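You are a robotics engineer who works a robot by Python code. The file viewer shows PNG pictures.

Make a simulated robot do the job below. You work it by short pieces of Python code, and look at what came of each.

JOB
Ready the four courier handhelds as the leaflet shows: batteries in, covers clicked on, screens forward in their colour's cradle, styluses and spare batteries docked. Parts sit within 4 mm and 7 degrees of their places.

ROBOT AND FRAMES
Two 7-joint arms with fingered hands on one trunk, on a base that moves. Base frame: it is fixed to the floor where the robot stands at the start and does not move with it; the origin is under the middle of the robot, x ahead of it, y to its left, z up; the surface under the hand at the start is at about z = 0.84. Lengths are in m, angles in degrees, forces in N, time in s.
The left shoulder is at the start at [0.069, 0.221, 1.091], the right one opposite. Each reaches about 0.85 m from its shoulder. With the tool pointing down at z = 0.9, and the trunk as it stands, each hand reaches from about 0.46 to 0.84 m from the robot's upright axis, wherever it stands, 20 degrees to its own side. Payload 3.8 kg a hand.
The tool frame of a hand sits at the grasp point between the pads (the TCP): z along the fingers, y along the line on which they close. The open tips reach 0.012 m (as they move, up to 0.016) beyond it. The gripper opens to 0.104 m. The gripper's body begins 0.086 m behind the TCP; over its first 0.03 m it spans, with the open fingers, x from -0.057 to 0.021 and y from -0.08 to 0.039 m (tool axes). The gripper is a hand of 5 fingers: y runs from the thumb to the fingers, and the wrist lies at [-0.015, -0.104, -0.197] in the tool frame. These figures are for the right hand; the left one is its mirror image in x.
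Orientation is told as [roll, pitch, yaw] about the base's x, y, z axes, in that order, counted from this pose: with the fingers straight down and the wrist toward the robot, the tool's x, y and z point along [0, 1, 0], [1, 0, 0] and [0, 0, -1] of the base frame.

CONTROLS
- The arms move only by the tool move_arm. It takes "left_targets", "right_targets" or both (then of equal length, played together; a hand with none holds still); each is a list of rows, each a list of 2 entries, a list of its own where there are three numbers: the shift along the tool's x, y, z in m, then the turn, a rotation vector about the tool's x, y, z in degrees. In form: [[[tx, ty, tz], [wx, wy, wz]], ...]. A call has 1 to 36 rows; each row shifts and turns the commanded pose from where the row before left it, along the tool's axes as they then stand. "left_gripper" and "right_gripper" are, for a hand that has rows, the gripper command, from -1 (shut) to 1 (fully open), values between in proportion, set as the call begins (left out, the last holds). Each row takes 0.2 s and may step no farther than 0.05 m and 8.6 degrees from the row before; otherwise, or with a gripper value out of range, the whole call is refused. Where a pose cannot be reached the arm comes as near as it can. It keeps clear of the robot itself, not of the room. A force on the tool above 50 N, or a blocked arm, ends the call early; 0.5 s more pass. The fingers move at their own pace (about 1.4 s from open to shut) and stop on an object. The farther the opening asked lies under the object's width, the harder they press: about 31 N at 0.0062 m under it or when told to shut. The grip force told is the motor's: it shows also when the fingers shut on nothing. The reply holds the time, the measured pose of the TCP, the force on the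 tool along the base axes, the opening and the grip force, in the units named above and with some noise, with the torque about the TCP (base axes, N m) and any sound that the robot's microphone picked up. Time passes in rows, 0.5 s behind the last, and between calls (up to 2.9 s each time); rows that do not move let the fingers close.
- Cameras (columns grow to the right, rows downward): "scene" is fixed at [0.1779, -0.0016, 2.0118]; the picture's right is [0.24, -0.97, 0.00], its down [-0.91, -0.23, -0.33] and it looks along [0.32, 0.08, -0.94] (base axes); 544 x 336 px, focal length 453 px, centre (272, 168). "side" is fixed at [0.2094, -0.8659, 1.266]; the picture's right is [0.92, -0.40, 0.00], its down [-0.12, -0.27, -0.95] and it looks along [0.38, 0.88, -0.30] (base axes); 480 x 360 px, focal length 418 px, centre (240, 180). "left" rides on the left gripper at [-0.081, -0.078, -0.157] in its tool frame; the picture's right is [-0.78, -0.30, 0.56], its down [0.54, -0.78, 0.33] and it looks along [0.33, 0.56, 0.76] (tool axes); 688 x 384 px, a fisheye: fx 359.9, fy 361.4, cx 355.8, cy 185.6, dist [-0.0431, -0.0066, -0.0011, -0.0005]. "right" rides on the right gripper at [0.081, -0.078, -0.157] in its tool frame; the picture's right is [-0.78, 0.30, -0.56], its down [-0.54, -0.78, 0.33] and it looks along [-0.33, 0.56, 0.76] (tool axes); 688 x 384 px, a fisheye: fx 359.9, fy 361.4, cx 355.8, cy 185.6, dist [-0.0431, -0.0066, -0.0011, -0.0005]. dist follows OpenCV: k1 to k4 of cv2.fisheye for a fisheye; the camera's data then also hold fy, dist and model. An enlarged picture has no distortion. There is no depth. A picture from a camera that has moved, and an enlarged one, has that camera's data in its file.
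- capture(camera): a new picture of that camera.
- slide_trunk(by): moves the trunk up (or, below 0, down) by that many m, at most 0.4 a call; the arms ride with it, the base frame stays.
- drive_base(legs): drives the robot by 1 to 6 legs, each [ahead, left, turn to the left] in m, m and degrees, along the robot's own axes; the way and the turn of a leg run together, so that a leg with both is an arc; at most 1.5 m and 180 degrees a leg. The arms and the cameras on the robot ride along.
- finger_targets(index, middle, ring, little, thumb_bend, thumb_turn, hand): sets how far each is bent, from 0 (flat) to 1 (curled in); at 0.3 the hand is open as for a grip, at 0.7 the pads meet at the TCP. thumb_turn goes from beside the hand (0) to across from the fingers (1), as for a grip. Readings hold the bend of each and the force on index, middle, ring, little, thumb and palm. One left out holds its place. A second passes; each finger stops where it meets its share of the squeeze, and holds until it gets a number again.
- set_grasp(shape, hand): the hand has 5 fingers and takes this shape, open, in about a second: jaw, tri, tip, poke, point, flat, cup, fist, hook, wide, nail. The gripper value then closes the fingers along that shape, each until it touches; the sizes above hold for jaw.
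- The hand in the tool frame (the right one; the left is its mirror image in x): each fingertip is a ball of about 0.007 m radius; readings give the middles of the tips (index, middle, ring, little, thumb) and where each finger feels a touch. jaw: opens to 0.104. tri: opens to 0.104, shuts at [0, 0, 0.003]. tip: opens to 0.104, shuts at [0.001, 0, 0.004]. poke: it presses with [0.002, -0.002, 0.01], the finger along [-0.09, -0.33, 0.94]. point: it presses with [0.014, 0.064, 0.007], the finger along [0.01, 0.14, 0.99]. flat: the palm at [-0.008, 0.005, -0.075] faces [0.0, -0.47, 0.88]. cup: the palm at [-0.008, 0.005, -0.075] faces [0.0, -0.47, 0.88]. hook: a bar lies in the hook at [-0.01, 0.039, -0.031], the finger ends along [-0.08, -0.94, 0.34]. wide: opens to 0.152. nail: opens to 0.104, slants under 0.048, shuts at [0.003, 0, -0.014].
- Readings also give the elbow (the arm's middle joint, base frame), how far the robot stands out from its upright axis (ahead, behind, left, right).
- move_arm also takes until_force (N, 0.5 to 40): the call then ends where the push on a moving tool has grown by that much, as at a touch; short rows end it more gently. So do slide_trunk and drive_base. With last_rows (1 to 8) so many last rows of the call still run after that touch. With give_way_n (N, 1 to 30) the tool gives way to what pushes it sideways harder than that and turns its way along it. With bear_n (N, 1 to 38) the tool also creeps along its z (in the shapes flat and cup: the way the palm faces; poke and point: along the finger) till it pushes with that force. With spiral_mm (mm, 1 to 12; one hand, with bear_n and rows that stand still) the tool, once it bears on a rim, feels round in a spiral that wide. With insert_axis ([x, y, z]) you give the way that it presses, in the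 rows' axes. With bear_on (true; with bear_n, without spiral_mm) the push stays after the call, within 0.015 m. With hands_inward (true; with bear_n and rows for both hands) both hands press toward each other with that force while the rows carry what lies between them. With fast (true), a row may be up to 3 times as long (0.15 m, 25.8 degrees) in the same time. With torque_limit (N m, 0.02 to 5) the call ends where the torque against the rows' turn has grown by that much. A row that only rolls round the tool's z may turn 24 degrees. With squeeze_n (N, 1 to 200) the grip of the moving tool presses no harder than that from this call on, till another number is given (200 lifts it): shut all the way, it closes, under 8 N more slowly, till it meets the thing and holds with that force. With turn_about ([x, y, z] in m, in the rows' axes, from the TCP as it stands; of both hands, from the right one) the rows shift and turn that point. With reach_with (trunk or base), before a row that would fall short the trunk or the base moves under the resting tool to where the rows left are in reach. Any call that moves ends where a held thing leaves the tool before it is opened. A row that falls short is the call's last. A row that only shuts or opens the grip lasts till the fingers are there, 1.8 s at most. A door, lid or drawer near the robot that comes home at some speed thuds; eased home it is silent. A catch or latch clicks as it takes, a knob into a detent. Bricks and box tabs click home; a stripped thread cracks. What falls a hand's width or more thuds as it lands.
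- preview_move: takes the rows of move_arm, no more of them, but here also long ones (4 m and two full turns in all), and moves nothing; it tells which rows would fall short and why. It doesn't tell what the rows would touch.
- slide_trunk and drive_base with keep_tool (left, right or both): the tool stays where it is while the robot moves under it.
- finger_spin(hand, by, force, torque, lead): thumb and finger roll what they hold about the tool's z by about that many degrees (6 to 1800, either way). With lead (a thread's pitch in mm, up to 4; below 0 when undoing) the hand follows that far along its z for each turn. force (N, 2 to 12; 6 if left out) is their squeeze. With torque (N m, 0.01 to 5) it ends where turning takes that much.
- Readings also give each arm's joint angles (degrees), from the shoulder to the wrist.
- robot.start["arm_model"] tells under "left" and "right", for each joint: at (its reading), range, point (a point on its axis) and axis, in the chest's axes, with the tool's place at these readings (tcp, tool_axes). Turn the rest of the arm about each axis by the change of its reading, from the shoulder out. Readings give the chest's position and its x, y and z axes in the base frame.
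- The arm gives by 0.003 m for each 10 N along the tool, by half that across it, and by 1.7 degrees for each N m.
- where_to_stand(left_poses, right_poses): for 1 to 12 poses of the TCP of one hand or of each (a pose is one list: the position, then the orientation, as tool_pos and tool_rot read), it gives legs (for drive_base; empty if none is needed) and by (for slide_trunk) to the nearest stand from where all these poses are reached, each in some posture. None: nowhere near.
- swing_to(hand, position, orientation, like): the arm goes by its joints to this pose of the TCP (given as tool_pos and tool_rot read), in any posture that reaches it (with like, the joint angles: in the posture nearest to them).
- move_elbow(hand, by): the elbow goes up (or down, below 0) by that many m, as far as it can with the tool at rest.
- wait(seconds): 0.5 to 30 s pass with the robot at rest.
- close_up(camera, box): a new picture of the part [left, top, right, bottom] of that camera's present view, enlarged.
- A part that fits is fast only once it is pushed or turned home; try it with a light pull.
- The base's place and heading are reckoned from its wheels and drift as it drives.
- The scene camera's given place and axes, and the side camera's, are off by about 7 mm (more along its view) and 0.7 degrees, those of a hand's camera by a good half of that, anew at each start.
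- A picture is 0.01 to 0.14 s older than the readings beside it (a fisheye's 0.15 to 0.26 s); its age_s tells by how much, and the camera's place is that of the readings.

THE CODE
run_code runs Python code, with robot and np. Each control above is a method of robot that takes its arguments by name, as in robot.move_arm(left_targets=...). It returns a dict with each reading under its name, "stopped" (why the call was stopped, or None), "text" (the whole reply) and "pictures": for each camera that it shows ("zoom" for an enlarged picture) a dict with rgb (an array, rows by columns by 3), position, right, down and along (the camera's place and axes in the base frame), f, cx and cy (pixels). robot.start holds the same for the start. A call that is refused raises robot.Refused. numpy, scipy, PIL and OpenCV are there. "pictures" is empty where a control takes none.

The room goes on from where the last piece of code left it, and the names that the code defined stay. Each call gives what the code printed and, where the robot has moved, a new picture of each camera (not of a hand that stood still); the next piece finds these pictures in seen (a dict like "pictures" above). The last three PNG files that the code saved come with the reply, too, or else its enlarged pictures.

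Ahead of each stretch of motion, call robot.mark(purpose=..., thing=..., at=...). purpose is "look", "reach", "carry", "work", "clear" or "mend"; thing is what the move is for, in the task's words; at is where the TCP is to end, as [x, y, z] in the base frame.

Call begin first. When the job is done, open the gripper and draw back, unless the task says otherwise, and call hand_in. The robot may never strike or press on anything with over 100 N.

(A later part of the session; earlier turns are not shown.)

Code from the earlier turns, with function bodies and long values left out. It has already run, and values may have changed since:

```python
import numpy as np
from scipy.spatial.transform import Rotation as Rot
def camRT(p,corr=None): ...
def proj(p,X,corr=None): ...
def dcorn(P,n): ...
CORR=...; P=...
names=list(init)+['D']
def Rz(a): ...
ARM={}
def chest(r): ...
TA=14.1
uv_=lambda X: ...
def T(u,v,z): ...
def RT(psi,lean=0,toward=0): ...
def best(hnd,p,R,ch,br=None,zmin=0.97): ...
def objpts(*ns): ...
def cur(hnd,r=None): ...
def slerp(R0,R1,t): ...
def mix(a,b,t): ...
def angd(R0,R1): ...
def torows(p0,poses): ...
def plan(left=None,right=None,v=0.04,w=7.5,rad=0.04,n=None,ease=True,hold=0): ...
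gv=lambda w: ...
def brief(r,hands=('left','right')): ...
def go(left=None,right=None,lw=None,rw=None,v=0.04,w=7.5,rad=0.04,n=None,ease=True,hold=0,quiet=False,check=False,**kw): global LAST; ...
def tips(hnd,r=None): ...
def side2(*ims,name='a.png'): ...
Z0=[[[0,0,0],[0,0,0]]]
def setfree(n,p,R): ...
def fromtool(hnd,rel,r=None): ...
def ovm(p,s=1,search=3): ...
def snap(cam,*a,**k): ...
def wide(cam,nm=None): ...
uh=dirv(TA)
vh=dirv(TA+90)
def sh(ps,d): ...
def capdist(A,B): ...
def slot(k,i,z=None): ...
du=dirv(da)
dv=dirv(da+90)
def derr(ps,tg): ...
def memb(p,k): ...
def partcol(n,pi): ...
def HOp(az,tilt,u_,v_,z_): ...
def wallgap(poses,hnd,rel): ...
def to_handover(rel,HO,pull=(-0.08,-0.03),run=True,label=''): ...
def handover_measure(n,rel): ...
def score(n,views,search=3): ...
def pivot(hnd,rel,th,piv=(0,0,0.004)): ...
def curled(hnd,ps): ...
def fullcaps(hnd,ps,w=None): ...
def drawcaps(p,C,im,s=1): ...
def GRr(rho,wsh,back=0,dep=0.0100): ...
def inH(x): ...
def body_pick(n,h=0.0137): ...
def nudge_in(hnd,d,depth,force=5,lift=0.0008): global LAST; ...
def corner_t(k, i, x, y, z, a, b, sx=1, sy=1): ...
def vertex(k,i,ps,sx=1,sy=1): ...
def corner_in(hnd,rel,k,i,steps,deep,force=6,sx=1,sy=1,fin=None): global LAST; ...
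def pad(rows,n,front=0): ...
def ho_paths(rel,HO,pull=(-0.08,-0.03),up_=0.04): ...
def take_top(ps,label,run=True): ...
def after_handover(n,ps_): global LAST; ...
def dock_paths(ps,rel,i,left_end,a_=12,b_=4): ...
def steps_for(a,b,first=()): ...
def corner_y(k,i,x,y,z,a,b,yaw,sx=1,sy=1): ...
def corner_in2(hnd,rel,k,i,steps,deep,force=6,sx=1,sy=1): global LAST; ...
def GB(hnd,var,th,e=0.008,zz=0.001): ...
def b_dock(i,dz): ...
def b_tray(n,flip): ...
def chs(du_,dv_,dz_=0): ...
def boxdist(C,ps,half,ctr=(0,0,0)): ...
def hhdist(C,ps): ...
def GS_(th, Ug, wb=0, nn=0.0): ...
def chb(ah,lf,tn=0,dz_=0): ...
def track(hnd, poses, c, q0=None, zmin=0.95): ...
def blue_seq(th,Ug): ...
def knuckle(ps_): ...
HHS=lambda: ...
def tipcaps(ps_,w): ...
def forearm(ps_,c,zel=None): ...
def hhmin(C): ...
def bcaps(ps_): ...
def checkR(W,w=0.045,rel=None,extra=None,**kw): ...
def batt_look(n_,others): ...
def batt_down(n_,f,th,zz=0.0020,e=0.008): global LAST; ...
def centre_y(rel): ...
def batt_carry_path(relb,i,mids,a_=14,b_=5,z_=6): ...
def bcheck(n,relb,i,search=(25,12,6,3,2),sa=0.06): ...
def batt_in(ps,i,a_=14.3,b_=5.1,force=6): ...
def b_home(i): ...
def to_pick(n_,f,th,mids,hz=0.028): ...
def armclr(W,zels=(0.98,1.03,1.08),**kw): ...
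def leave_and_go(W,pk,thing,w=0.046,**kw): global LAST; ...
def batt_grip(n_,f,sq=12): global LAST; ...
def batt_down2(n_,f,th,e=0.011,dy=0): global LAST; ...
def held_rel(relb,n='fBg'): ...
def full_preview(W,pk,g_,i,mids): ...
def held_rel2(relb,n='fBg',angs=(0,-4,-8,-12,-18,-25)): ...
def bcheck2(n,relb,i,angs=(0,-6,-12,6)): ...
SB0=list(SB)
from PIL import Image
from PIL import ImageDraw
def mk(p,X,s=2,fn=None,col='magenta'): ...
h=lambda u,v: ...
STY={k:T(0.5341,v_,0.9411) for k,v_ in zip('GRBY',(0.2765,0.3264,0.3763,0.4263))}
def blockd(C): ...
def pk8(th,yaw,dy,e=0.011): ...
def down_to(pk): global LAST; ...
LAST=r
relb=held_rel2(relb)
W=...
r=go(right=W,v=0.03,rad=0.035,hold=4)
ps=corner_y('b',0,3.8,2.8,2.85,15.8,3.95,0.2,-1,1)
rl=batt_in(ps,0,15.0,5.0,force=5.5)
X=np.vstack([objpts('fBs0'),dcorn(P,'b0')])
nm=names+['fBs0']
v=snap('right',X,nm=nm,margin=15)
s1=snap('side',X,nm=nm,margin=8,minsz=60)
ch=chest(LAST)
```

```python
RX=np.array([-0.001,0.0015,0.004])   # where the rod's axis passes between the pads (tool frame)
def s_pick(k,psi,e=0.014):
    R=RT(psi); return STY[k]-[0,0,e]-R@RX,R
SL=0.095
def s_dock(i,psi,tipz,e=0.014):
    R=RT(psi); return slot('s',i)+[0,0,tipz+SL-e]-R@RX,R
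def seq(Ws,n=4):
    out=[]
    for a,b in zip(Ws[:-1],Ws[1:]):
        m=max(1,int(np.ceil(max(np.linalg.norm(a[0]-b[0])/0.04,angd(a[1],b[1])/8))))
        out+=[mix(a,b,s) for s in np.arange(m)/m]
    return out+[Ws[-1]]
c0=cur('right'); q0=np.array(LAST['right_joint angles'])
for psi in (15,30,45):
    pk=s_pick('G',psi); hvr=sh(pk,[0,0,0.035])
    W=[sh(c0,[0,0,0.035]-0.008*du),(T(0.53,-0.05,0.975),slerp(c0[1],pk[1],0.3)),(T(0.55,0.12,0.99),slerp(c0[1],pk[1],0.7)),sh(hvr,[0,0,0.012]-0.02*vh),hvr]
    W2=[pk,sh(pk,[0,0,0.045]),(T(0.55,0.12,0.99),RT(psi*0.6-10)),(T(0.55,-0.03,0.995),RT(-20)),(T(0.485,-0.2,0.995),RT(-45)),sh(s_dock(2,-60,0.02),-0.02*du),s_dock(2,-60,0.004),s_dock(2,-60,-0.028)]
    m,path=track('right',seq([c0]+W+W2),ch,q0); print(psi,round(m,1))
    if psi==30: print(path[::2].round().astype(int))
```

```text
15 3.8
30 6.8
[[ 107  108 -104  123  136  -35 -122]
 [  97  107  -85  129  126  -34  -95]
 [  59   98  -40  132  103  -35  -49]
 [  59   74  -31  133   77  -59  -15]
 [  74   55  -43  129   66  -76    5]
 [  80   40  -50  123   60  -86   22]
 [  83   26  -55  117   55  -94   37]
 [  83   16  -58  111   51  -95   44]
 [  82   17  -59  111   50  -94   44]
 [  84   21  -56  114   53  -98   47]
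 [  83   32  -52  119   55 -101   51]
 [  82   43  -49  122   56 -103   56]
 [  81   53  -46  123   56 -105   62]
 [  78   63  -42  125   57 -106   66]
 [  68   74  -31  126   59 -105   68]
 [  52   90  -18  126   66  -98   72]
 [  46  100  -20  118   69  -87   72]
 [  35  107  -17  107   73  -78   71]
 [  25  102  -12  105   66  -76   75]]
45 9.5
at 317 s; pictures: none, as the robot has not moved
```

```python
print(LAST['trunk travel left (down, up)'], ch[0])
def prev(Ws,n=36):
    L=seq(Ws); idx=np.unique(np.round(np.linspace(0,len(L)-1,min(n+1,len(L)))).astype(int)); L=[L[i] for i in idx]
    t=robot.preview_move(right_targets=torows(cur('right'),L[1:]))['text']; return t.split('\n')[0][:400]
def s_carry(k,psi,i,pd=-60):
    pk=s_pick(k,psi); W2=[sh(pk,[0,0,0.042])]
    v0=uv_(pk[0])[0,1]
    if v0>0.3: W2.append((T(0.565,v0-0.06,0.98),RT(psi-4,5,psi-10)))
    W2+=[(T(0.57,0.12,0.985),RT(psi*0.5-8,12,5)),(T(0.545,-0.02,0.985),RT(-22,14,-10))]
    if i>0: W2+=[(T(0.47,-0.16,0.985),RT(-42,8,-25))]
    if i>1: W2+=[(T(0.47,uv_(slot('s',i))[0,1]+0.06,0.988),RT(pd+5,3,-30))]
    return W2+[s_dock(i,pd,0.02),s_dock(i,pd,0.005)]
for psi in (30,45):
    pk=s_pick('G',psi); hvr=sh(pk,[0,0,0.035])
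    W=[sh(c0,[0,0,0.035]-0.008*du),(T(0.53,-0.05,0.975),slerp(c0[1],pk[1],0.3)),(T(0.55,0.12,0.99),slerp(c0[1],pk[1],0.7)),sh(hvr,[0,0,0.012]-0.02*vh),hvr]
    W2=[pk]+s_carry('G',psi,2)+[s_dock(2,-60,-0.028)]
    m,path=track('right',seq([c0]+W+W2),ch,q0); print(psi,round(m,1),path[:,5].min().round(), prev([c0]+W+W2))
print(path[::2].round().astype(int))
```

```text
[-0.167, 0.289] [0.0297 0.2403 1.0898]
30 6.0 -107.0 every row is in reach
45 8.5 -104.0 every row is in reach
[[ 118  109 -112  123  130  -38 -118]
 [ 110  106  -96  128  122  -38  -94]
 [  76   95  -55  129  107  -40  -57]
 [  62   74  -34  130   85  -59  -26]
 [  75   56  -44  126   75  -73   -7]
 [  81   42  -50  120   69  -81    9]
 [  87   31  -58  114   67  -84   23]
 [  90   23  -64  109   65  -82   32]
 [  89   23  -65  109   64  -81   32]
 [  92   26  -63  109   68  -85   35]
 [  94   32  -62  108   71  -90   40]
 [  96   38  -63  105   74  -95   44]
 [ 105   48  -73  109   78  -94   56]
 [ 107   55  -75  112   77  -99   65]
 [ 111   65  -79  117   77 -101   71]
 [ 110   79  -77  124   74 -102   73]
 [  96   89  -63  124   71 -101   71]
 [  57   97  -27  119   71  -94   70]
 [  30  110  -13  110   76  -78   72]
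 [  22  108   -8  104   73  -75   73]]
at 317 s; pictures: scene, side
```

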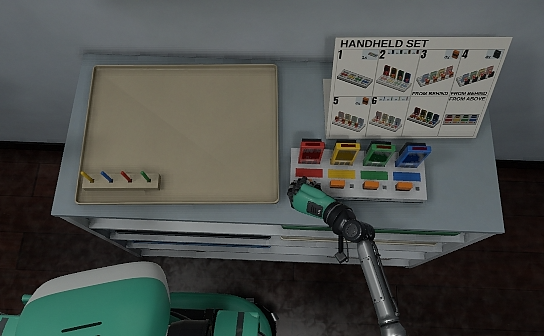

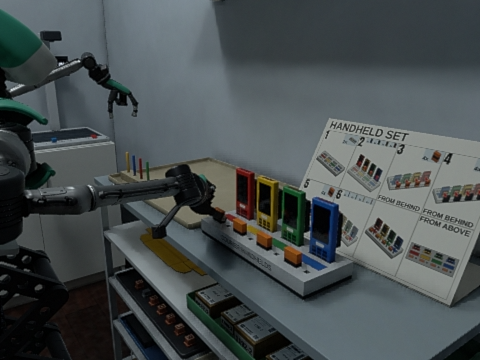

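```python
print(Rz(TA).T@RT(0,14,0)[:,2])
def s_carry(k,psi,i,pd=-60,L=1):
    pk=s_pick(k,psi); W2=[sh(pk,[0,0,0.042])]
    v0=uv_(pk[0])[0,1]
    if v0>0.3: W2.append((T(0.55,v0-0.06,0.98),RT(psi-4,5*L,180+psi-10)))
    W2+=[(T(0.555,0.12,0.985),RT(psi*0.5-8,12*L,185)),(T(0.53,-0.02,0.985),RT(-22,14*L,170))]
    if i>0: W2+=[(T(0.465,-0.16,0.985),RT(-42,8*L,155))]
    if i>1: W2+=[(T(0.47,uv_(slot('s',i))[0,1]+0.06,0.988),RT(pd+5,3*L,150))]
    return W2+[s_dock(i,pd,0.02),s_dock(i,pd,0.005)]
for L,dz in ((1,0),(0,0),(0,0.08),(0,0.12)):
  c2=(ch[0]+[0,0,dz],ch[1]); o=[]
  for k,psi,i in (('G',35,2),('R',35,0),('B',40,3),('Y',45,1)):
    W2=[s_pick(k,psi)]+s_carry(k,psi,i,L=L)+[s_dock(i,-60,-0.028)]
    m,path=track('right',seq(W2),c2); o.append((round(m,1),None if path is None else int(np.minimum(path-ARM['right']['rng'][:,0],ARM['right']['rng'][:,1]-path).min())))
  print(L,dz,o)
```

```text
[-0.2419 -0.     -0.9703]
1 0 [(np.float64(1.8), 3), (np.float64(4.9), 5), (np.float64(1.4), 3), (np.float64(1.9), 2)]
0 0 [(np.float64(9.2), 10), (np.float64(14.5), 14), (np.float64(8.9), 10), (np.float64(9.0), 9)]
0 0.08 [(np.float64(5.8), 6), (np.float64(12.5), 13), (np.float64(5.5), 6), (np.float64(5.8), 6)]
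0 0.12 [(np.float64(5.8), 6), (np.float64(12.6), 13), (np.float64(5.4), 6), (np.float64(5.9), 6)]
at 317 s; pictures: none, as the robot has not moved
```

```python
def s_carry(k,psi,i,pd=-60,L=0,um=0.56,pm=-15,zc=1.003):
    pk=s_pick(k,psi); v0=uv_(pk[0])[0,1]; W2=[sh(pk,[0,0,0.04])]; vi=uv_(slot('s',i))[0,1]
    if v0>0.3: W2.append((T(0.575,v0-0.05,0.98),RT(psi-4,0.4*L,psi)))
    W2+=[(T(um+0.01,0.12,0.985),RT((psi+pm)/2,L,10)),(T(um,-0.03,zc-0.005),RT(pm,L,0))]
    if i>0: W2+=[(T(0.52,-0.17,zc),RT(pm+(pd-pm)*(0.17-0.03)/(-vi-0.03),0.5*L,-20))]
    W2+=[sh(s_dock(i,pd,zc-0.9665),0.02*vh)]
    return W2+[s_dock(i,pd,0.02),s_dock(i,pd,0.005)]
for L in (0,10):
 for um in (0.54,0.58):
  for pm in (10,-15):
    o=[]
    for k,psi,i in (('B',40,3),('G',35,2),('Y',45,1),('R',35,0)):
        W2=[s_pick(k,psi)]+s_carry(k,psi,i,L=L,um=um,pm=pm)+[s_dock(i,-60,-0.028)]
        m,path=track('right',seq(W2),ch); mm=np.minimum(path-ARM['right']['rng'][:,0],ARM['right']['rng'][:,1]-path); j=np.unravel_index(mm.argmin(),mm.shape); o.append((int(mm.min()),int(j[1])+1,int(j[0])))
    print(L,um,pm,o)
```

```text
0 0.54 10 [(21, 4, 15), (20, 4, 11), (10, 6, 25), (14, 6, 21)]
0 0.54 -15 [(19, 4, 15), (16, 6, 17), (10, 6, 22), (14, 6, 18)]
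0 0.58 10 [(23, 4, 18), (22, 4, 15), (10, 6, 25), (14, 6, 21)]
0 0.58 -15 [(20, 6, 18), (16, 6, 18), (10, 6, 22), (14, 6, 18)]
10 0.54 10 [(25, 6, 18), (16, 6, 21), (10, 6, 25), (14, 6, 21)]
10 0.54 -15 [(18, 6, 20), (14, 6, 18), (10, 6, 22), (14, 6, 18)]
10 0.58 10 [(25, 6, 18), (16, 6, 22), (10, 6, 25), (14, 6, 21)]
10 0.58 -15 [(18, 6, 20), (14, 6, 19), (10, 6, 22), (14, 6, 18)]
at 317 s; pictures: none, as the robot has not moved
```

```python
pk=s_pick('B',40); hvr=sh(pk,np.array([0.0015,0.0005,0.038])); c0=cur('right')
W=[sh(c0,[0,0,0.035]-0.008*du),(T(0.53,-0.04,0.975),slerp(c0[1],pk[1],0.25)),(T(0.555,0.14,0.99),slerp(c0[1],pk[1],0.62)),sh(hvr,[0,0,0.016]-0.03*vh),hvr]
ok=checkR(W,w=0.045,rad=0.035,v=0.045)
oth=[(p,p-[0,0,0.07],0.004) for k,p in STY.items() if k!='B']
print([round(1000*capdist(fullcaps('right',sh(pk,[0,0,z]),0.024),oth)) for z in (0,0.02,0.04)])
```

```text
hand-hh [49, 53, 51, 50, 75, 110, 147, 187, 230, 263, 298, 334, 371, 395, 404]
arm-hh [166, 174, 178, 176, 176, 181, 194, 199, 194, 168, 145, 131, 131, 139, 143]
margin [22, 20, 16, 14, 13, 13, 15, 18, 22, 26, 31, 36, 34, 31, 28]
sty [347, 347, 314, 275, 237, 197, 161, 129, 99, 68, 44, 28, 31, 25, 22]
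reach [353, 347, 327, 316, 312, 312, 320, 337, 354, 371, 392, 416, 443, 461, 468]
14 every row is in reach
[19, 26, 34]
at 317 s; pictures: scene, side
```

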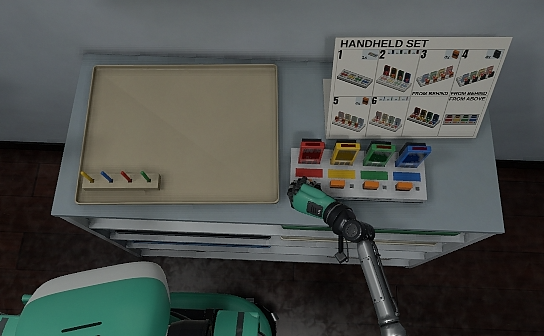

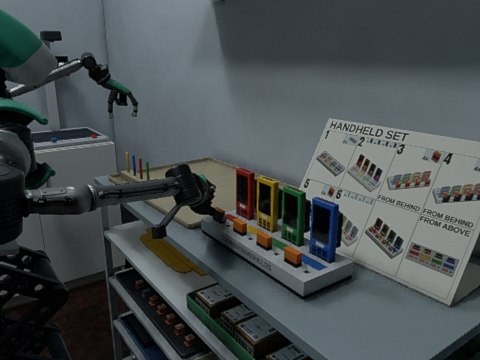

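```python
W=[sh(c0,[0,0,0.035]-0.004*du),(T(0.555,-0.03,0.975),slerp(c0[1],pk[1],0.25)),(T(0.575,0.14,0.99),slerp(c0[1],pk[1],0.62)),sh(hvr,[0,0,0.016]-0.03*vh),hvr]
ok=checkR(W,w=0.045,rad=0.035,v=0.045)
if ok:
    a=plan(None,W,rad=0.035,hold=0,v=0.045)['right_targets']
    robot.mark(purpose='clear',thing='docked spare battery',at=W[0][0].tolist())
    r=robot.move_arm(right_targets=Z0*2+a[:2],right_gripper=gv(0.046)); LAST=r
    if not r['stopped']:
        robot.mark(purpose='reach',thing='blue stylus',at=pk[0].tolist())
        r=robot.move_arm(right_targets=a[2:]); LAST=r; brief(r,['right'])
        if not r['stopped']:
            r=robot.set_grasp(shape='tri',hand='right'); LAST=r; brief(r,['right']); print(r['right_fingertips'],r['right_elbow'])
    else: brief(r,['right'])
```

```text
hand-hh [49, 51, 41, 35, 60, 97, 138, 181, 223, 258, 295, 332, 370, 395, 404]
arm-hh [166, 172, 168, 160, 157, 164, 179, 184, 185, 166, 145, 131, 131, 138, 143]
margin [22, 21, 18, 17, 17, 17, 19, 22, 26, 29, 33, 36, 34, 31, 28]
sty [347, 346, 313, 275, 238, 200, 165, 134, 107, 76, 51, 27, 30, 25, 22]
reach [353, 348, 335, 330, 331, 332, 340, 356, 372, 384, 401, 421, 444, 461, 468]
14 every row is in reach
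t 322.8 stopped: None
  right [0.4266, 0.4949, 0.9653] [-0.2, 0.2, 54.1] F [-0.2, 0.4, 0.6] T [0.02, 0.01, 0.0] w 0.0465 g 0.0 ff [0.0, 0.1, 0.0, 0.1, 0.0, 0.0] q [107, 8, -83, 95, 69, -71, 47]
  >> right joints allow a turn about the tool's z of: [90.0, -100.0]
t 323.7 stopped: None
  right [0.4269, 0.4947, 0.9649] [-0.2, 0.2, 54.2] F [-1.2, 0.1, 0.0] T [-0.03, 0.0, 0.02] w 0.0967 g 0.2 ff [0.0, 0.0, 0.0, 0.0, 0.0, 0.1] q [107, 8, -83, 95, 69, -71, 47]
[[0.0083, 0.0589, 0.003], [-0.0091, 0.0516, 0.0049], [-0.0248, -0.0073, -0.0552], [-0.036, -0.0086, -0.0623], [-0.0003, -0.058, 0.0021]] [0.3973, 0.0768, 1.1183]
at 324 s; pictures: scene, right, side
```

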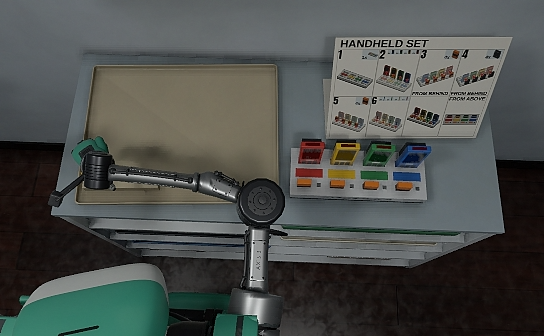

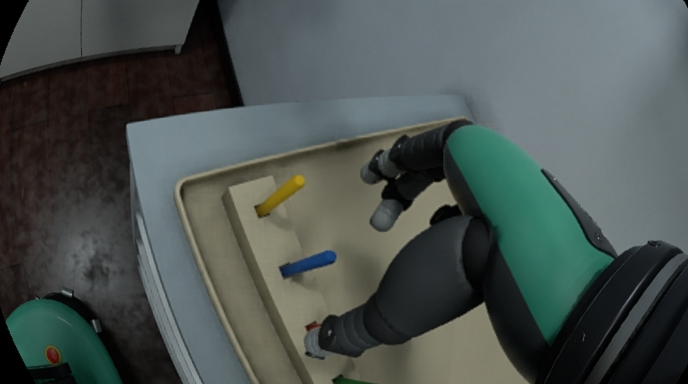

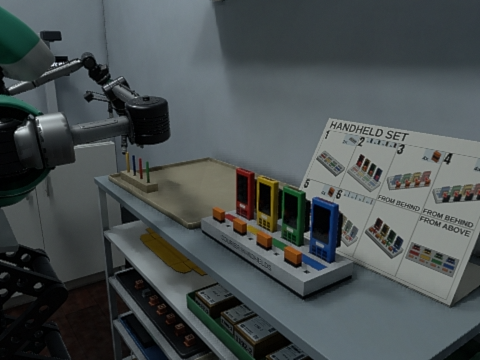

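```python
from scipy.ndimage import map_coordinates, gaussian_filter
from scipy.optimize import least_squares
def hue(p,k):
    I=p['rgb'].astype(float)+6; s=I.sum(2); r,g,b=[I[...,j]/s for j in range(3)]
    return {'R':r-np.maximum(g,b),'G':g-np.maximum(r,b),'B':b-np.maximum(r,g),'Y':np.minimum(r,g)-b-np.abs(r-g)*0.5}[k]
def sil(A,B,c,n=24,r=0.004):
    d=(B-A)/np.linalg.norm(B-A); X=A+np.linspace(0,1,n)[:,None]*(B-A); w=X-c; w-=np.outer(w@d,d); D=np.linalg.norm(w,axis=1)[:,None]; w/=D; m=np.cross(d,w)
    return [(X+r*(sg*m*np.sqrt(1-(r/D)**2)-w*r/D),d,sg*m) for sg in(1,-1)]
def findedge(p,img,X,d,m,s,signed,thr):
    u=proj(p,X); t=proj(p,X+d*1e-3)-u; t/=np.linalg.norm(t,axis=1)[:,None]; nn=np.c_[-t[:,1],t[:,0]]
    if m is not None: nn*=np.sign(((proj(p,X+m*1e-3)-u)*nn).sum(1))[:,None]
    ss=np.arange(-s-1,s+1.01,0.5); G=0
    for o in(-1.5,0,1.5):
        Q=u[:,None]+ss[None,:,None]*nn[:,None]+o*t[:,None]; G=G+map_coordinates(img,[Q[...,1],Q[...,0]],order=1,mode='nearest')/3
    g=(G[:,:-4]-G[:,4:])/2; g=g if signed else np.abs(g); sc=ss[2:-2]; j=g.argmax(1).clip(1,len(sc)-2); ii=np.arange(len(u)); a,b,c=g[ii,j-1],g[ii,j],g[ii,j+1]
    off=sc[j]+0.5*np.clip(0.5*(a-c)/np.where(np.abs(a-2*b+c)>1e-9,a-2*b+c,1),-1,1); H,W_=img.shape
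    ok=(b>thr)&(u[:,0]>3)&(u[:,0]<W_-4)&(u[:,1]>3)&(u[:,1]<H-4); return u+off[:,None]*nn,nn,ok
def blk_edges():
    u0,u1,v0,v1,z=0.5146,0.554,0.2517,0.4517,0.8715; C=[T(u0,v0,z),T(u1,v0,z),T(u1,v1,z),T(u0,v1,z)]
    return [(C[j]+np.linspace(0.03,0.97,20)[:,None]*(C[(j+1)%4]-C[j]),(C[(j+1)%4]-C[j])/np.linalg.norm(C[(j+1)%4]-C[j]),None) for j in range(4)]
def sty_view(k):
    X=np.array([STY[k]+[0,0,0.012],STY[k]-[0,0,0.08]]+[STY[k]-[0,0,0.07]+s*0.03*vh for s in(-1,1)]); return snap('right',X,nm=names,margin=15)
v=sty_view('B'); w=wide('right',names)
def draw_sty(p,segs,fn=None,s=1,pts=None):
    im=Image.fromarray(p['rgb']).resize((p['rgb'].shape[1]*s,p['rgb'].shape[0]*s),Image.BICUBIC); d=ImageDraw.Draw(im); c=camRT(p)[1]; f=lambda U:[tuple((x+0.5)*s-0.5) for x in U]
    for A,B in segs:
        for X,_,_ in sil(A,B,c): d.line(f(proj(p,X)),fill='cyan')
        ax=(B-A)/np.linalg.norm(B-A); e1=np.cross(ax,[1,0,0]); e1/=np.linalg.norm(e1); e2=np.cross(ax,e1); an=np.linspace(0,2*np.pi,30)[:,None]
        for E in(A,B): d.line(f(proj(p,E+0.0025*(np.cos(an)*e1+np.sin(an)*e2))),fill='white')
    for X,_,_ in blk_edges(): d.line(f(proj(p,X)),fill='cyan')
    for i in range(4): U=proj(p,dcorn(P,'s%d'%i)[:4]); d.line(f(np.vstack([U,U[:1]])),fill='cyan')
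    if pts is not None:
        for x in f(pts): d.ellipse([x[0]-1.5,x[1]-1.5,x[0]+1.5,x[1]+1.5],fill='magenta')
    if fn: im.save(fn)
    return im
SG=lambda:[(p,p-[0,0,0.0696]) for p in STY.values()]
draw_sty(v,SG(),'a.png'); draw_sty(w,SG(),'b.png',2); print(dcorn(P,'s0'))
```

```text
[[ 0.5465 -0.0359  0.8815]
 [ 0.5365 -0.0379  0.8815]
 [ 0.5385 -0.048   0.8815]
 [ 0.5485 -0.0459  0.8815]]
at 326 s; pictures: a.png, b.png
```

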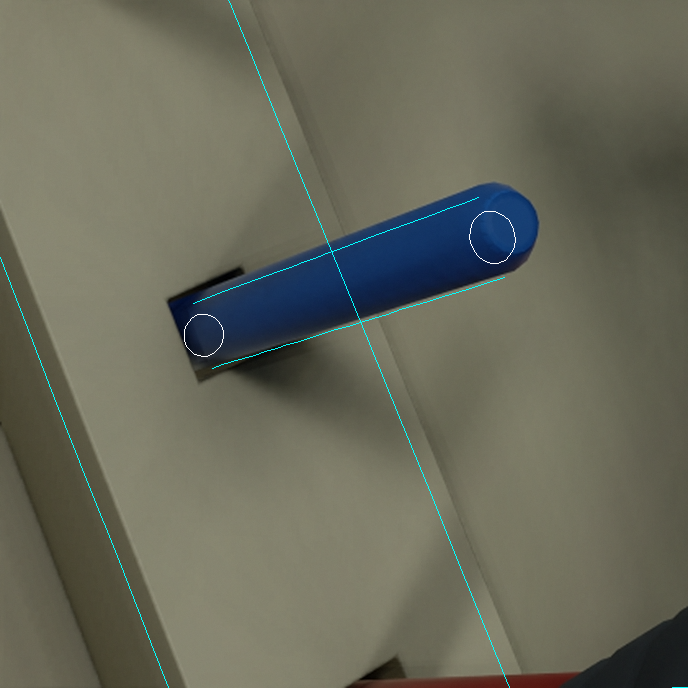

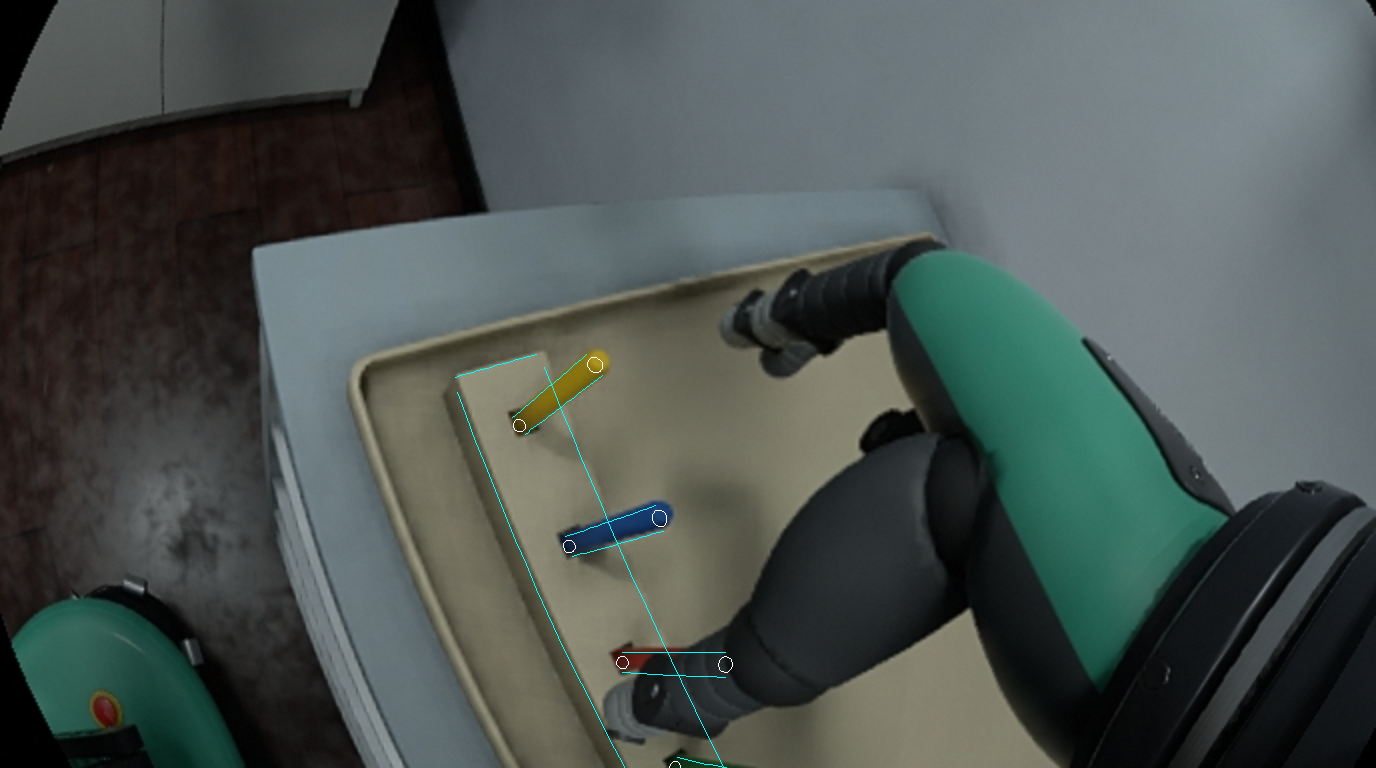

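```python
def sty_align(k,v,w,pts=()):
    # shift x (3) of the world relative to the hand's readings; silhouettes + block edges + given points
    x=np.zeros(6); c=camRT(v)[1]; tf=lambda X,x:(X-STY[k])@Rot.from_rotvec(x[3:]).as_matrix().T+STY[k]+x[:3]
    for s in (18,10,5,3):
        M=[]
        for p,sc,wt in((v,s,1),(w,max(2,s/5),2.5)):
            for kk,top in STY.items():
                if p is v and kk!=k: continue
                img=gaussian_filter(hue(p,kk),1.0 if p is v else 0.6)
                for X,d,m in sil(top-[0,0,0.008],top-[0,0,0.06],c,n=14):
                    U,nn,ok=findedge(p,img,tf(X,x),d,m,sc,True,0.015); M.append((p,X[ok],U[ok],nn[ok],wt))
            img=gaussian_filter(np.log(p['rgb'].astype(float).mean(2)+8),1.2 if p is v else 0.6)
            for X,d,m in blk_edges():
                U,nn,ok=findedge(p,img,tf(X,x),d,None,min(sc,12),False,0.012); M.append((p,X[ok],U[ok],nn[ok],wt*0.6))
        def res(x): return np.concatenate([((proj(p,tf(X,x))-U)*nn).sum(1)*wt for p,X,U,nn,wt in M if len(X)]+[(proj(p,tf(X[None],x))[0]-u)*3 for p,X,u in pts]+[x[:3]/0.003,x[3:]/0.0008])
        x=least_squares(res,x,loss='soft_l1',f_scale=1.5,x_scale=1e-3).x
    r_=res(x); print('shift mm',(x[:3]*1000).round(2),'deg',np.degrees(x[3:]).round(2),'med',np.median(np.abs(r_)).round(2),len(r_))
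    draw_sty(v,[(tf(STY[k],x),tf(STY[k]-[0,0,0.0696],x))],'a.png',pts=np.vstack([m[2] for m in M if m[0] is v])); return x[:3]
def hcorn(k,su,sv): return STY[k]-[0,0,0.0696]+0.0051*(su*uh+sv*vh)+0.0003*vh
x=sty_align('B',v,w,[(v,STY['B'],np.array([511.5,220.5])),(v,hcorn('B',-1,1),np.array([166,299.])),(v,hcorn('B',1,1),np.array([243,265.])),(v,hcorn('B',-1,-1),np.array([199,383.]))])
x2=sty_align('B',v,w)
```

```text
shift mm [0.95 1.16 2.39] deg [-0.15 -0.02 -0.02] med 1.23 175
shift mm [1.23 1.34 1.13] deg [ 0.02 -0.01 -0.04] med 0.52 164
at 326 s; pictures: a.png
```

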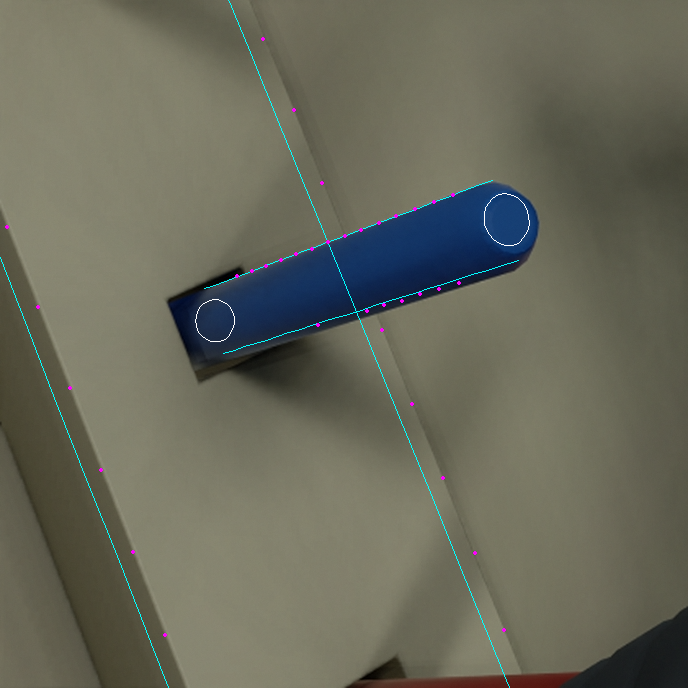

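```python
xs=(x+x2)/2; tgt=sh(s_pick('B',40),xs)
r=go(right=[tgt],rw=0.022,n=6,hold=2,until_force=4); print(r['right_fingertips'],r.get('right_touch'))
def sty_in_hand(k):
    v=snap('right',np.array([STY[k]+[0,0,0.012],STY[k]-[0,0,0.08]]+[STY[k]-[0,0,0.07]+s*0.03*vh for s in(-1,1)]),nm=names,margin=15); w=wide('right',names)
    x=sty_align(k,v,w); p,R=cur('right'); top=R.T@(STY[k]+x-p); print('top in tool mm',(top*1000).round(1)); return x,v
x,v=sty_in_hand('B')
s1=snap('side',np.array([STY['B']+[0,0,0.03],STY['B']-[0,0,0.07]]),nm=names,margin=10,minsz=60); mk(s1,np.vstack([tips('right')[[0,1,4]]-x,STY['B']]),2,'b.png')
```

```text
t 330.1 stopped: None
  right [0.4246, 0.4962, 0.9346] [-0.2, 0.2, 54.2] F [0.0, -0.4, 1.1] T [-0.03, 0.03, -0.02] w 0.0214 g 0.0 ff [0.0, 0.0, 0.0, 0.0, 0.0, 0.1] q [104, 8, -85, 96, 65, -69, 48]
  >> right joints allow a turn about the tool's z of: [90.0, -110.0]
[[0.0081, 0.0178, 0.0037], [-0.0086, 0.0187, 0.0037], [-0.0248, -0.0073, -0.0552], [-0.036, -0.0086, -0.0623], [0.0002, -0.0196, 0.0032]] None
shift mm [0.17 1.3  1.71] deg [ 0.01 -0.01 -0.04] med 0.55 179
top in tool mm [-1.5  1.2 -8.2]
at 330 s; pictures: scene, right, side, a.png, b.png
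```

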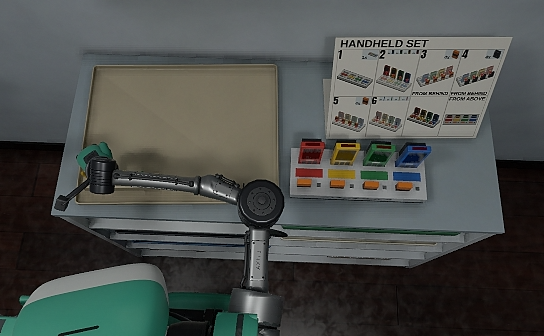

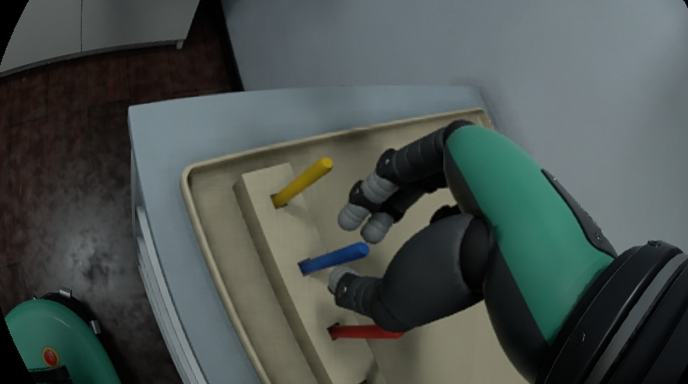

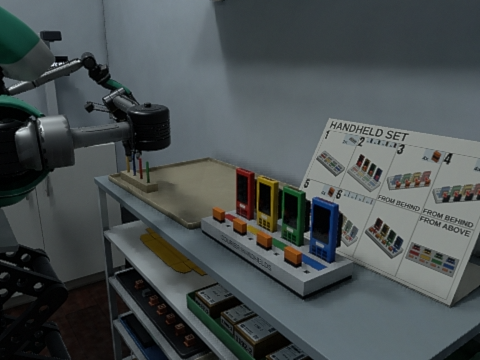

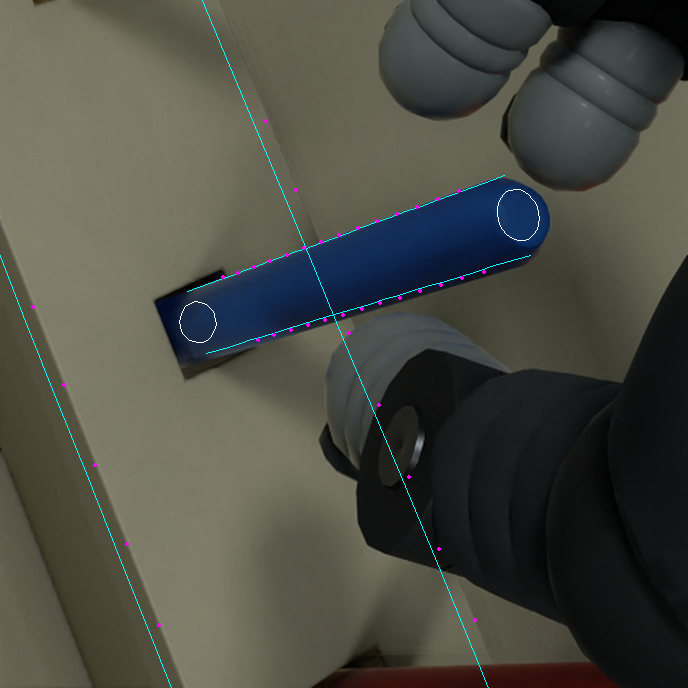

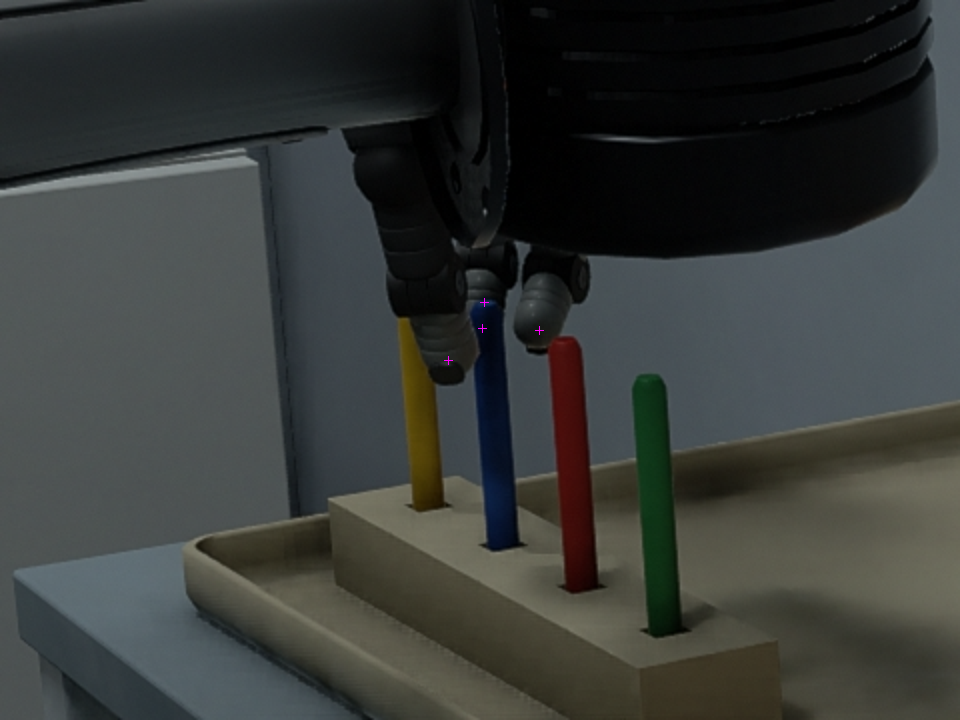

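```python
r=robot.move_arm(right_targets=Z0,right_gripper=-1,squeeze_n=12); LAST=r; brief(r,['right']); print(r['right_fingertips'],r.get('right_touch'))
ff=r['right_finger forces']
if ff[4]<3: r=robot.move_arm(right_targets=Z0*2); LAST=r; brief(r,['right']); print(r['right_fingertips'],r.get('right_touch'))
v=snap('right',np.array([STY['B']+[0,0,0.012],STY['B']-[0,0,0.08]]+[STY['B']-[0,0,0.07]+s*0.03*vh for s in(-1,1)]),nm=names,margin=15)
draw_sty(v,[(STY['B']+x,STY['B']+x-[0,0,0.0696])],'a.png')
```

```text
t 331.4 stopped: None
  right [0.4246, 0.4962, 0.9347] [-0.2, 0.2, 54.2] F [-0.6, 0.2, -1.0] T [0.0, -0.02, 0.01] w 0.0003 g 8.2 ff [0.7, 2.0, 0.0, 0.0, 2.6, 0.0] q [104, 8, -85, 96, 65, -69, 48]
  >> right joints allow a turn about the tool's z of: [90.0, -110.0]
[[0.0083, 0.006, 0.0036], [-0.0087, 0.0074, 0.0041], [-0.0248, -0.0073, -0.0552], [-0.036, -0.0086, -0.0623], [0.0002, -0.0098, 0.0028]] [[0.0027, 0.0025, 0.0045], [-0.0045, 0.0047, 0.0039], None, None, [-0.001, -0.0046, 0.003]]
t 332.2 stopped: None
  right [0.4248, 0.4961, 0.9346] [-0.2, 0.2, 54.2] F [0.8, 0.3, -1.1] T [0.0, -0.02, -0.01] w 0.0012 g 8.6 ff [3.8, 7.8, 0.1, 0.0, 7.4, 0.0] q [104, 8, -85, 96, 65, -69, 48]
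  >> right joints allow a turn about the tool's z of: [90.0, -110.0]
[[0.009, 0.0042, 0.0032], [-0.0087, 0.0074, 0.0041], [-0.025, -0.0071, -0.063], [-0.0359, -0.0072, -0.0684], [0.0011, -0.0074, 0.0032]] [[0.0043, 0.0033, 0.003], [-0.0038, 0.0045, 0.0071], None, None, [-0.0005, -0.002, 0.0031]]
at 332 s; pictures: scene, right, side, a.png
```

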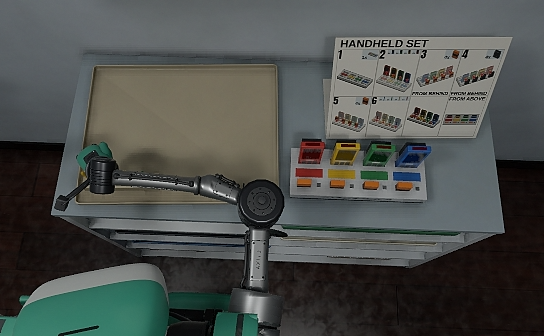

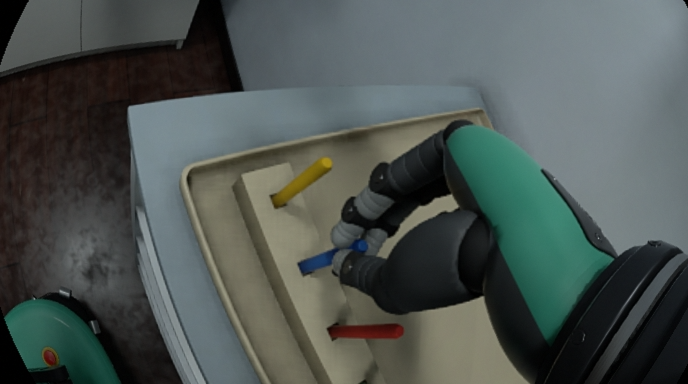

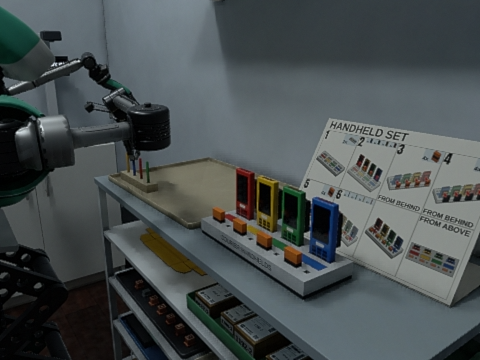

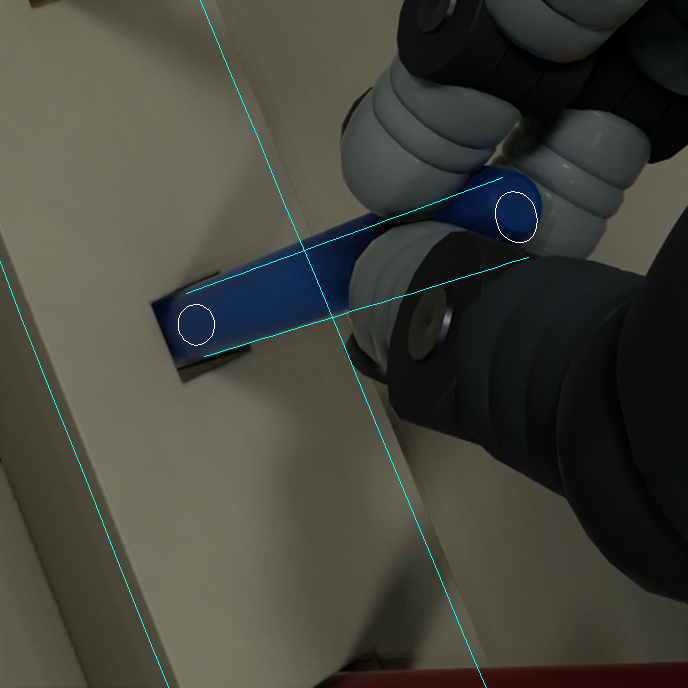

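```python
robot.mark(purpose='carry',thing='blue stylus to the blue cradle',at=s_dock(3,-60,-0.028)[0].tolist())
c0=cur('right'); r=robot.move_arm(right_targets=torows(c0,[sh(c0,[0,0,z]) for z in(0.004,0.012,0.022,0.032,0.040)])+Z0*2); LAST=r; brief(r,['right']); print(r['right_fingertips'],r.get('right_touch'))
SB_=STY.pop('B'); p,R=cur('right'); A=p+R@[-0.0005,0.002,-0.008]; B=A+R@[0,0,0.095]
v=snap('right',np.array([A,B,B+R@[0,0,0.015]]),nm=names,margin=20); s1=snap('side',np.array([A,B,B-[0,0,0.02]]),nm=names,margin=8,minsz=60)
draw_sty(v,[(A,B)],'a.png'); draw_sty(s1,[(A-x,B-x)],'b.png',2)
```

```text
t 333.7 stopped: None
  right [0.4231, 0.4978, 0.9739] [-0.2, 0.2, 54.2] F [0.2, 1.2, -0.4] T [0.01, 0.01, -0.03] w 0.0007 g 9.3 ff [2.8, 6.8, 0.1, 0.0, 7.0, 0.1] q [107, 7, -82, 94, 69, -72, 47]
  >> right joints allow a turn about the tool's z of: [90.0, -100.0]
[[0.009, 0.0042, 0.0032], [-0.0076, 0.0074, 0.0041], [-0.0254, -0.0039, -0.0658], [-0.0368, -0.0061, -0.0711], [0.0011, -0.0074, 0.0032]] [[0.0046, 0.004, 0.0036], [-0.0043, 0.0048, 0.0048], None, None, [0.0, -0.0022, 0.0025]]
at 334 s; pictures: scene, right, side, a.png, b.png
```

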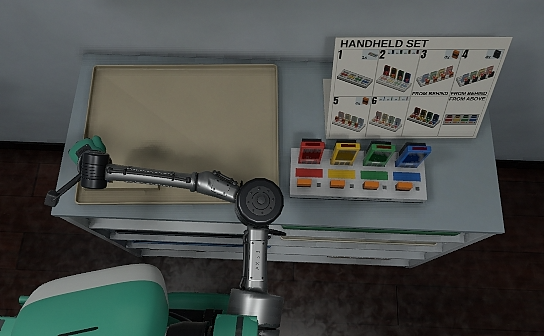

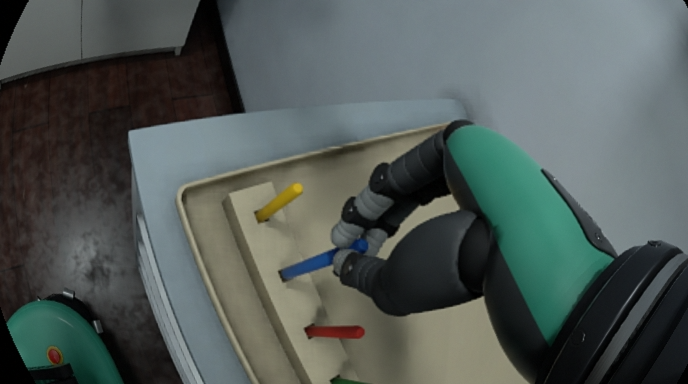

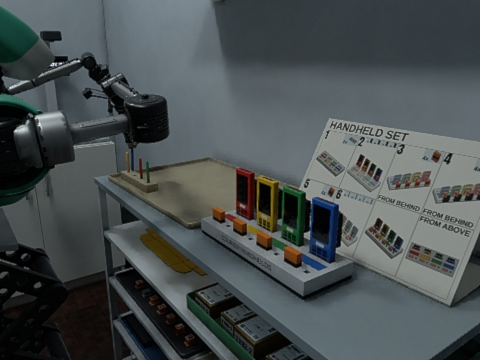

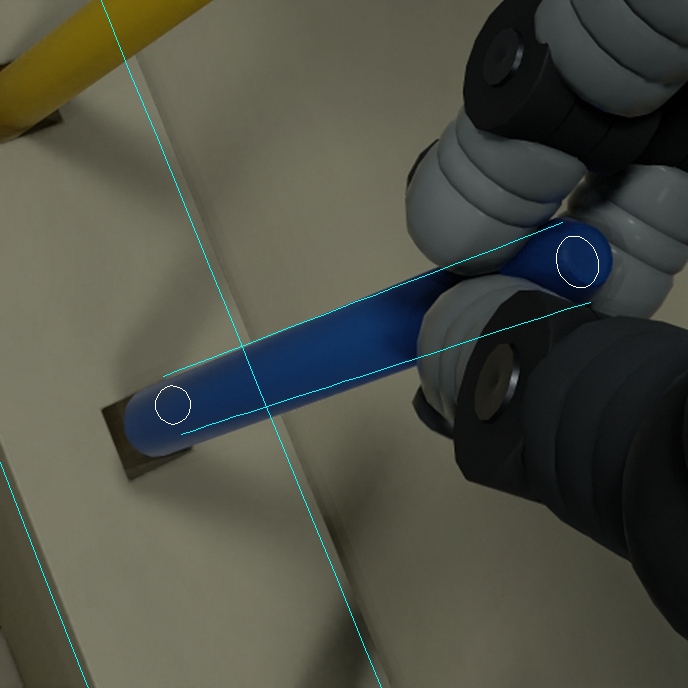

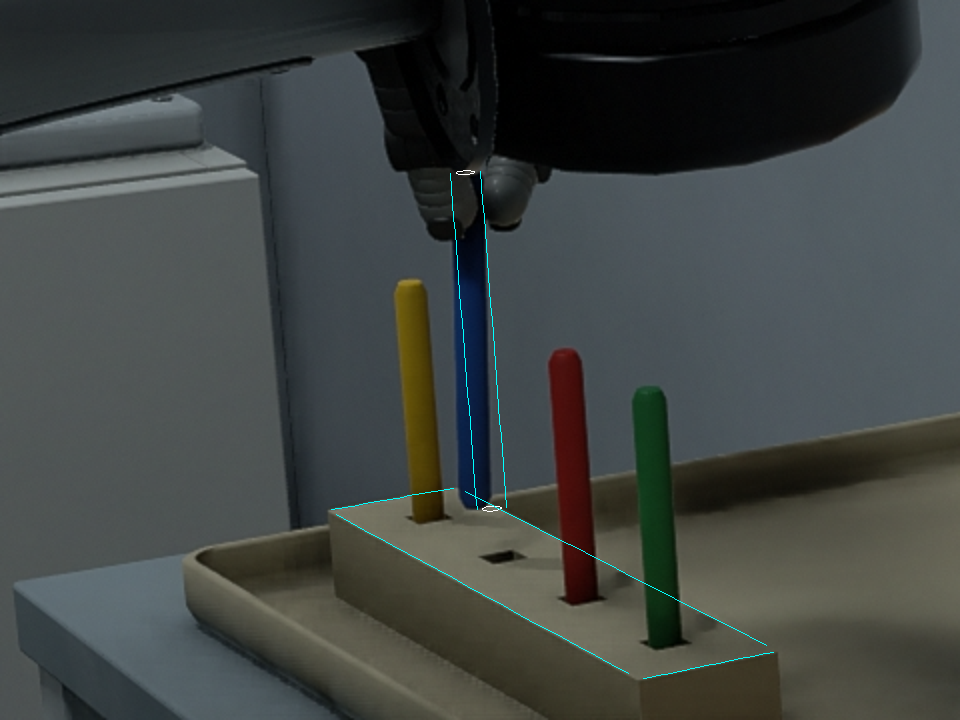

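```python
def baked(p,corr=None,shift=None):
    R,t=camRT(p,corr); c=CORR[p['cam']]; R0=R@Rot.from_rotvec(c[3:]).as_matrix().T; q=dict(p)
    q['right'],q['down'],q['along']=R0.T; q['position']=t-R0@c[:3]-(0 if shift is None else shift); return q
def sty_fit(k,views,tp,A0,B0,srch=(22,12,6,3),wA=1.0):
    # A0,B0: top and tip in the world; tp: tool pose in the world
    d0=(B0-A0)/np.linalg.norm(B0-A0); G0=A0+0.012*d0
    def AB(x): G=G0+x[:3]; d=d0+np.r_[x[3:5],0]/0.083; d/=np.linalg.norm(d); return G-0.012*d,G+(SL-0.012)*d,d
    x=np.zeros(5); imgs=[gaussian_filter(hue(p,k),1.0) for p in views]; cs=[camRT(p)[1] for p in views]
    for s in srch:
        A,B,d=AB(x); M=[]
        for p,img,c in zip(views,imgs,cs):
            hand=p['cam']=='right'; sc=s if hand else max(2.5,s*0.6); L=[]
            for X,dd,m in sil(A+d*(0.04 if hand else 0.026),B-d*0.006,c,n=22,r=SR): L.append(findedge(p,img,X,dd,m,sc,True,0.008))
            M.append(L)
        def res(x):
            A,B,d=AB(x); o=[]
            for p,c,L in zip(views,cs,M):
                hand=p['cam']=='right'
                for (X,_,_),(U,nn,ok) in zip(sil(A+d*(0.04 if hand else 0.026),B-d*0.006,c,n=22,r=SR),L): o.append((((proj(p,X)-U)*nn).sum(1)*(1 if hand else 3))[ok])
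            return np.concatenate(o+[x[:3]/0.0002*wA])
        x=least_squares(res,x,loss='soft_l1',f_scale=2,x_scale=1e-3).x
    A,B,d=AB(x); print('n',[[int(l[2].sum()) for l in L] for L in M],'med',np.median(np.abs(res(x))).round(2),'dG',(x[:3]*1000).round(1),'tilt deg u,v',np.degrees([d@du,d@dv]).round(1))
    ims=[draw_sty(p,[(A,B)],None,1 if p['cam']=='right' else 2,pts=np.vstack([l[0][l[2]] for l in L])) for p,L in zip(views,M)]; side2(ims[0],ims[1])
    return A,B
SR=0.0042
tp=sh(cur('right'),-x); vb=baked(v,None,x); A0=tp[0]+tp[1]@[0,0.002,-0.008]; B0=A0+tp[1]@[0,0,0.095]-0.003*uh
A,B=sty_fit('B',[vb,s1],tp,A0,B0); ra,rb=tp[1].T@(A-tp[0]),tp[1].T@(B-tp[0]); print((ra*1000).round(1),(rb*1000).round(1))
```

```text
n [[22, 22], [22, 22]] med 1.4 dG [ 0.4 -0.1 -0. ] tilt deg u,v [-3.5 -1.1]
[-0.5  2.5 -8. ] [ 2.4 -2.7 86.8]
at 334 s; pictures: a.png
```

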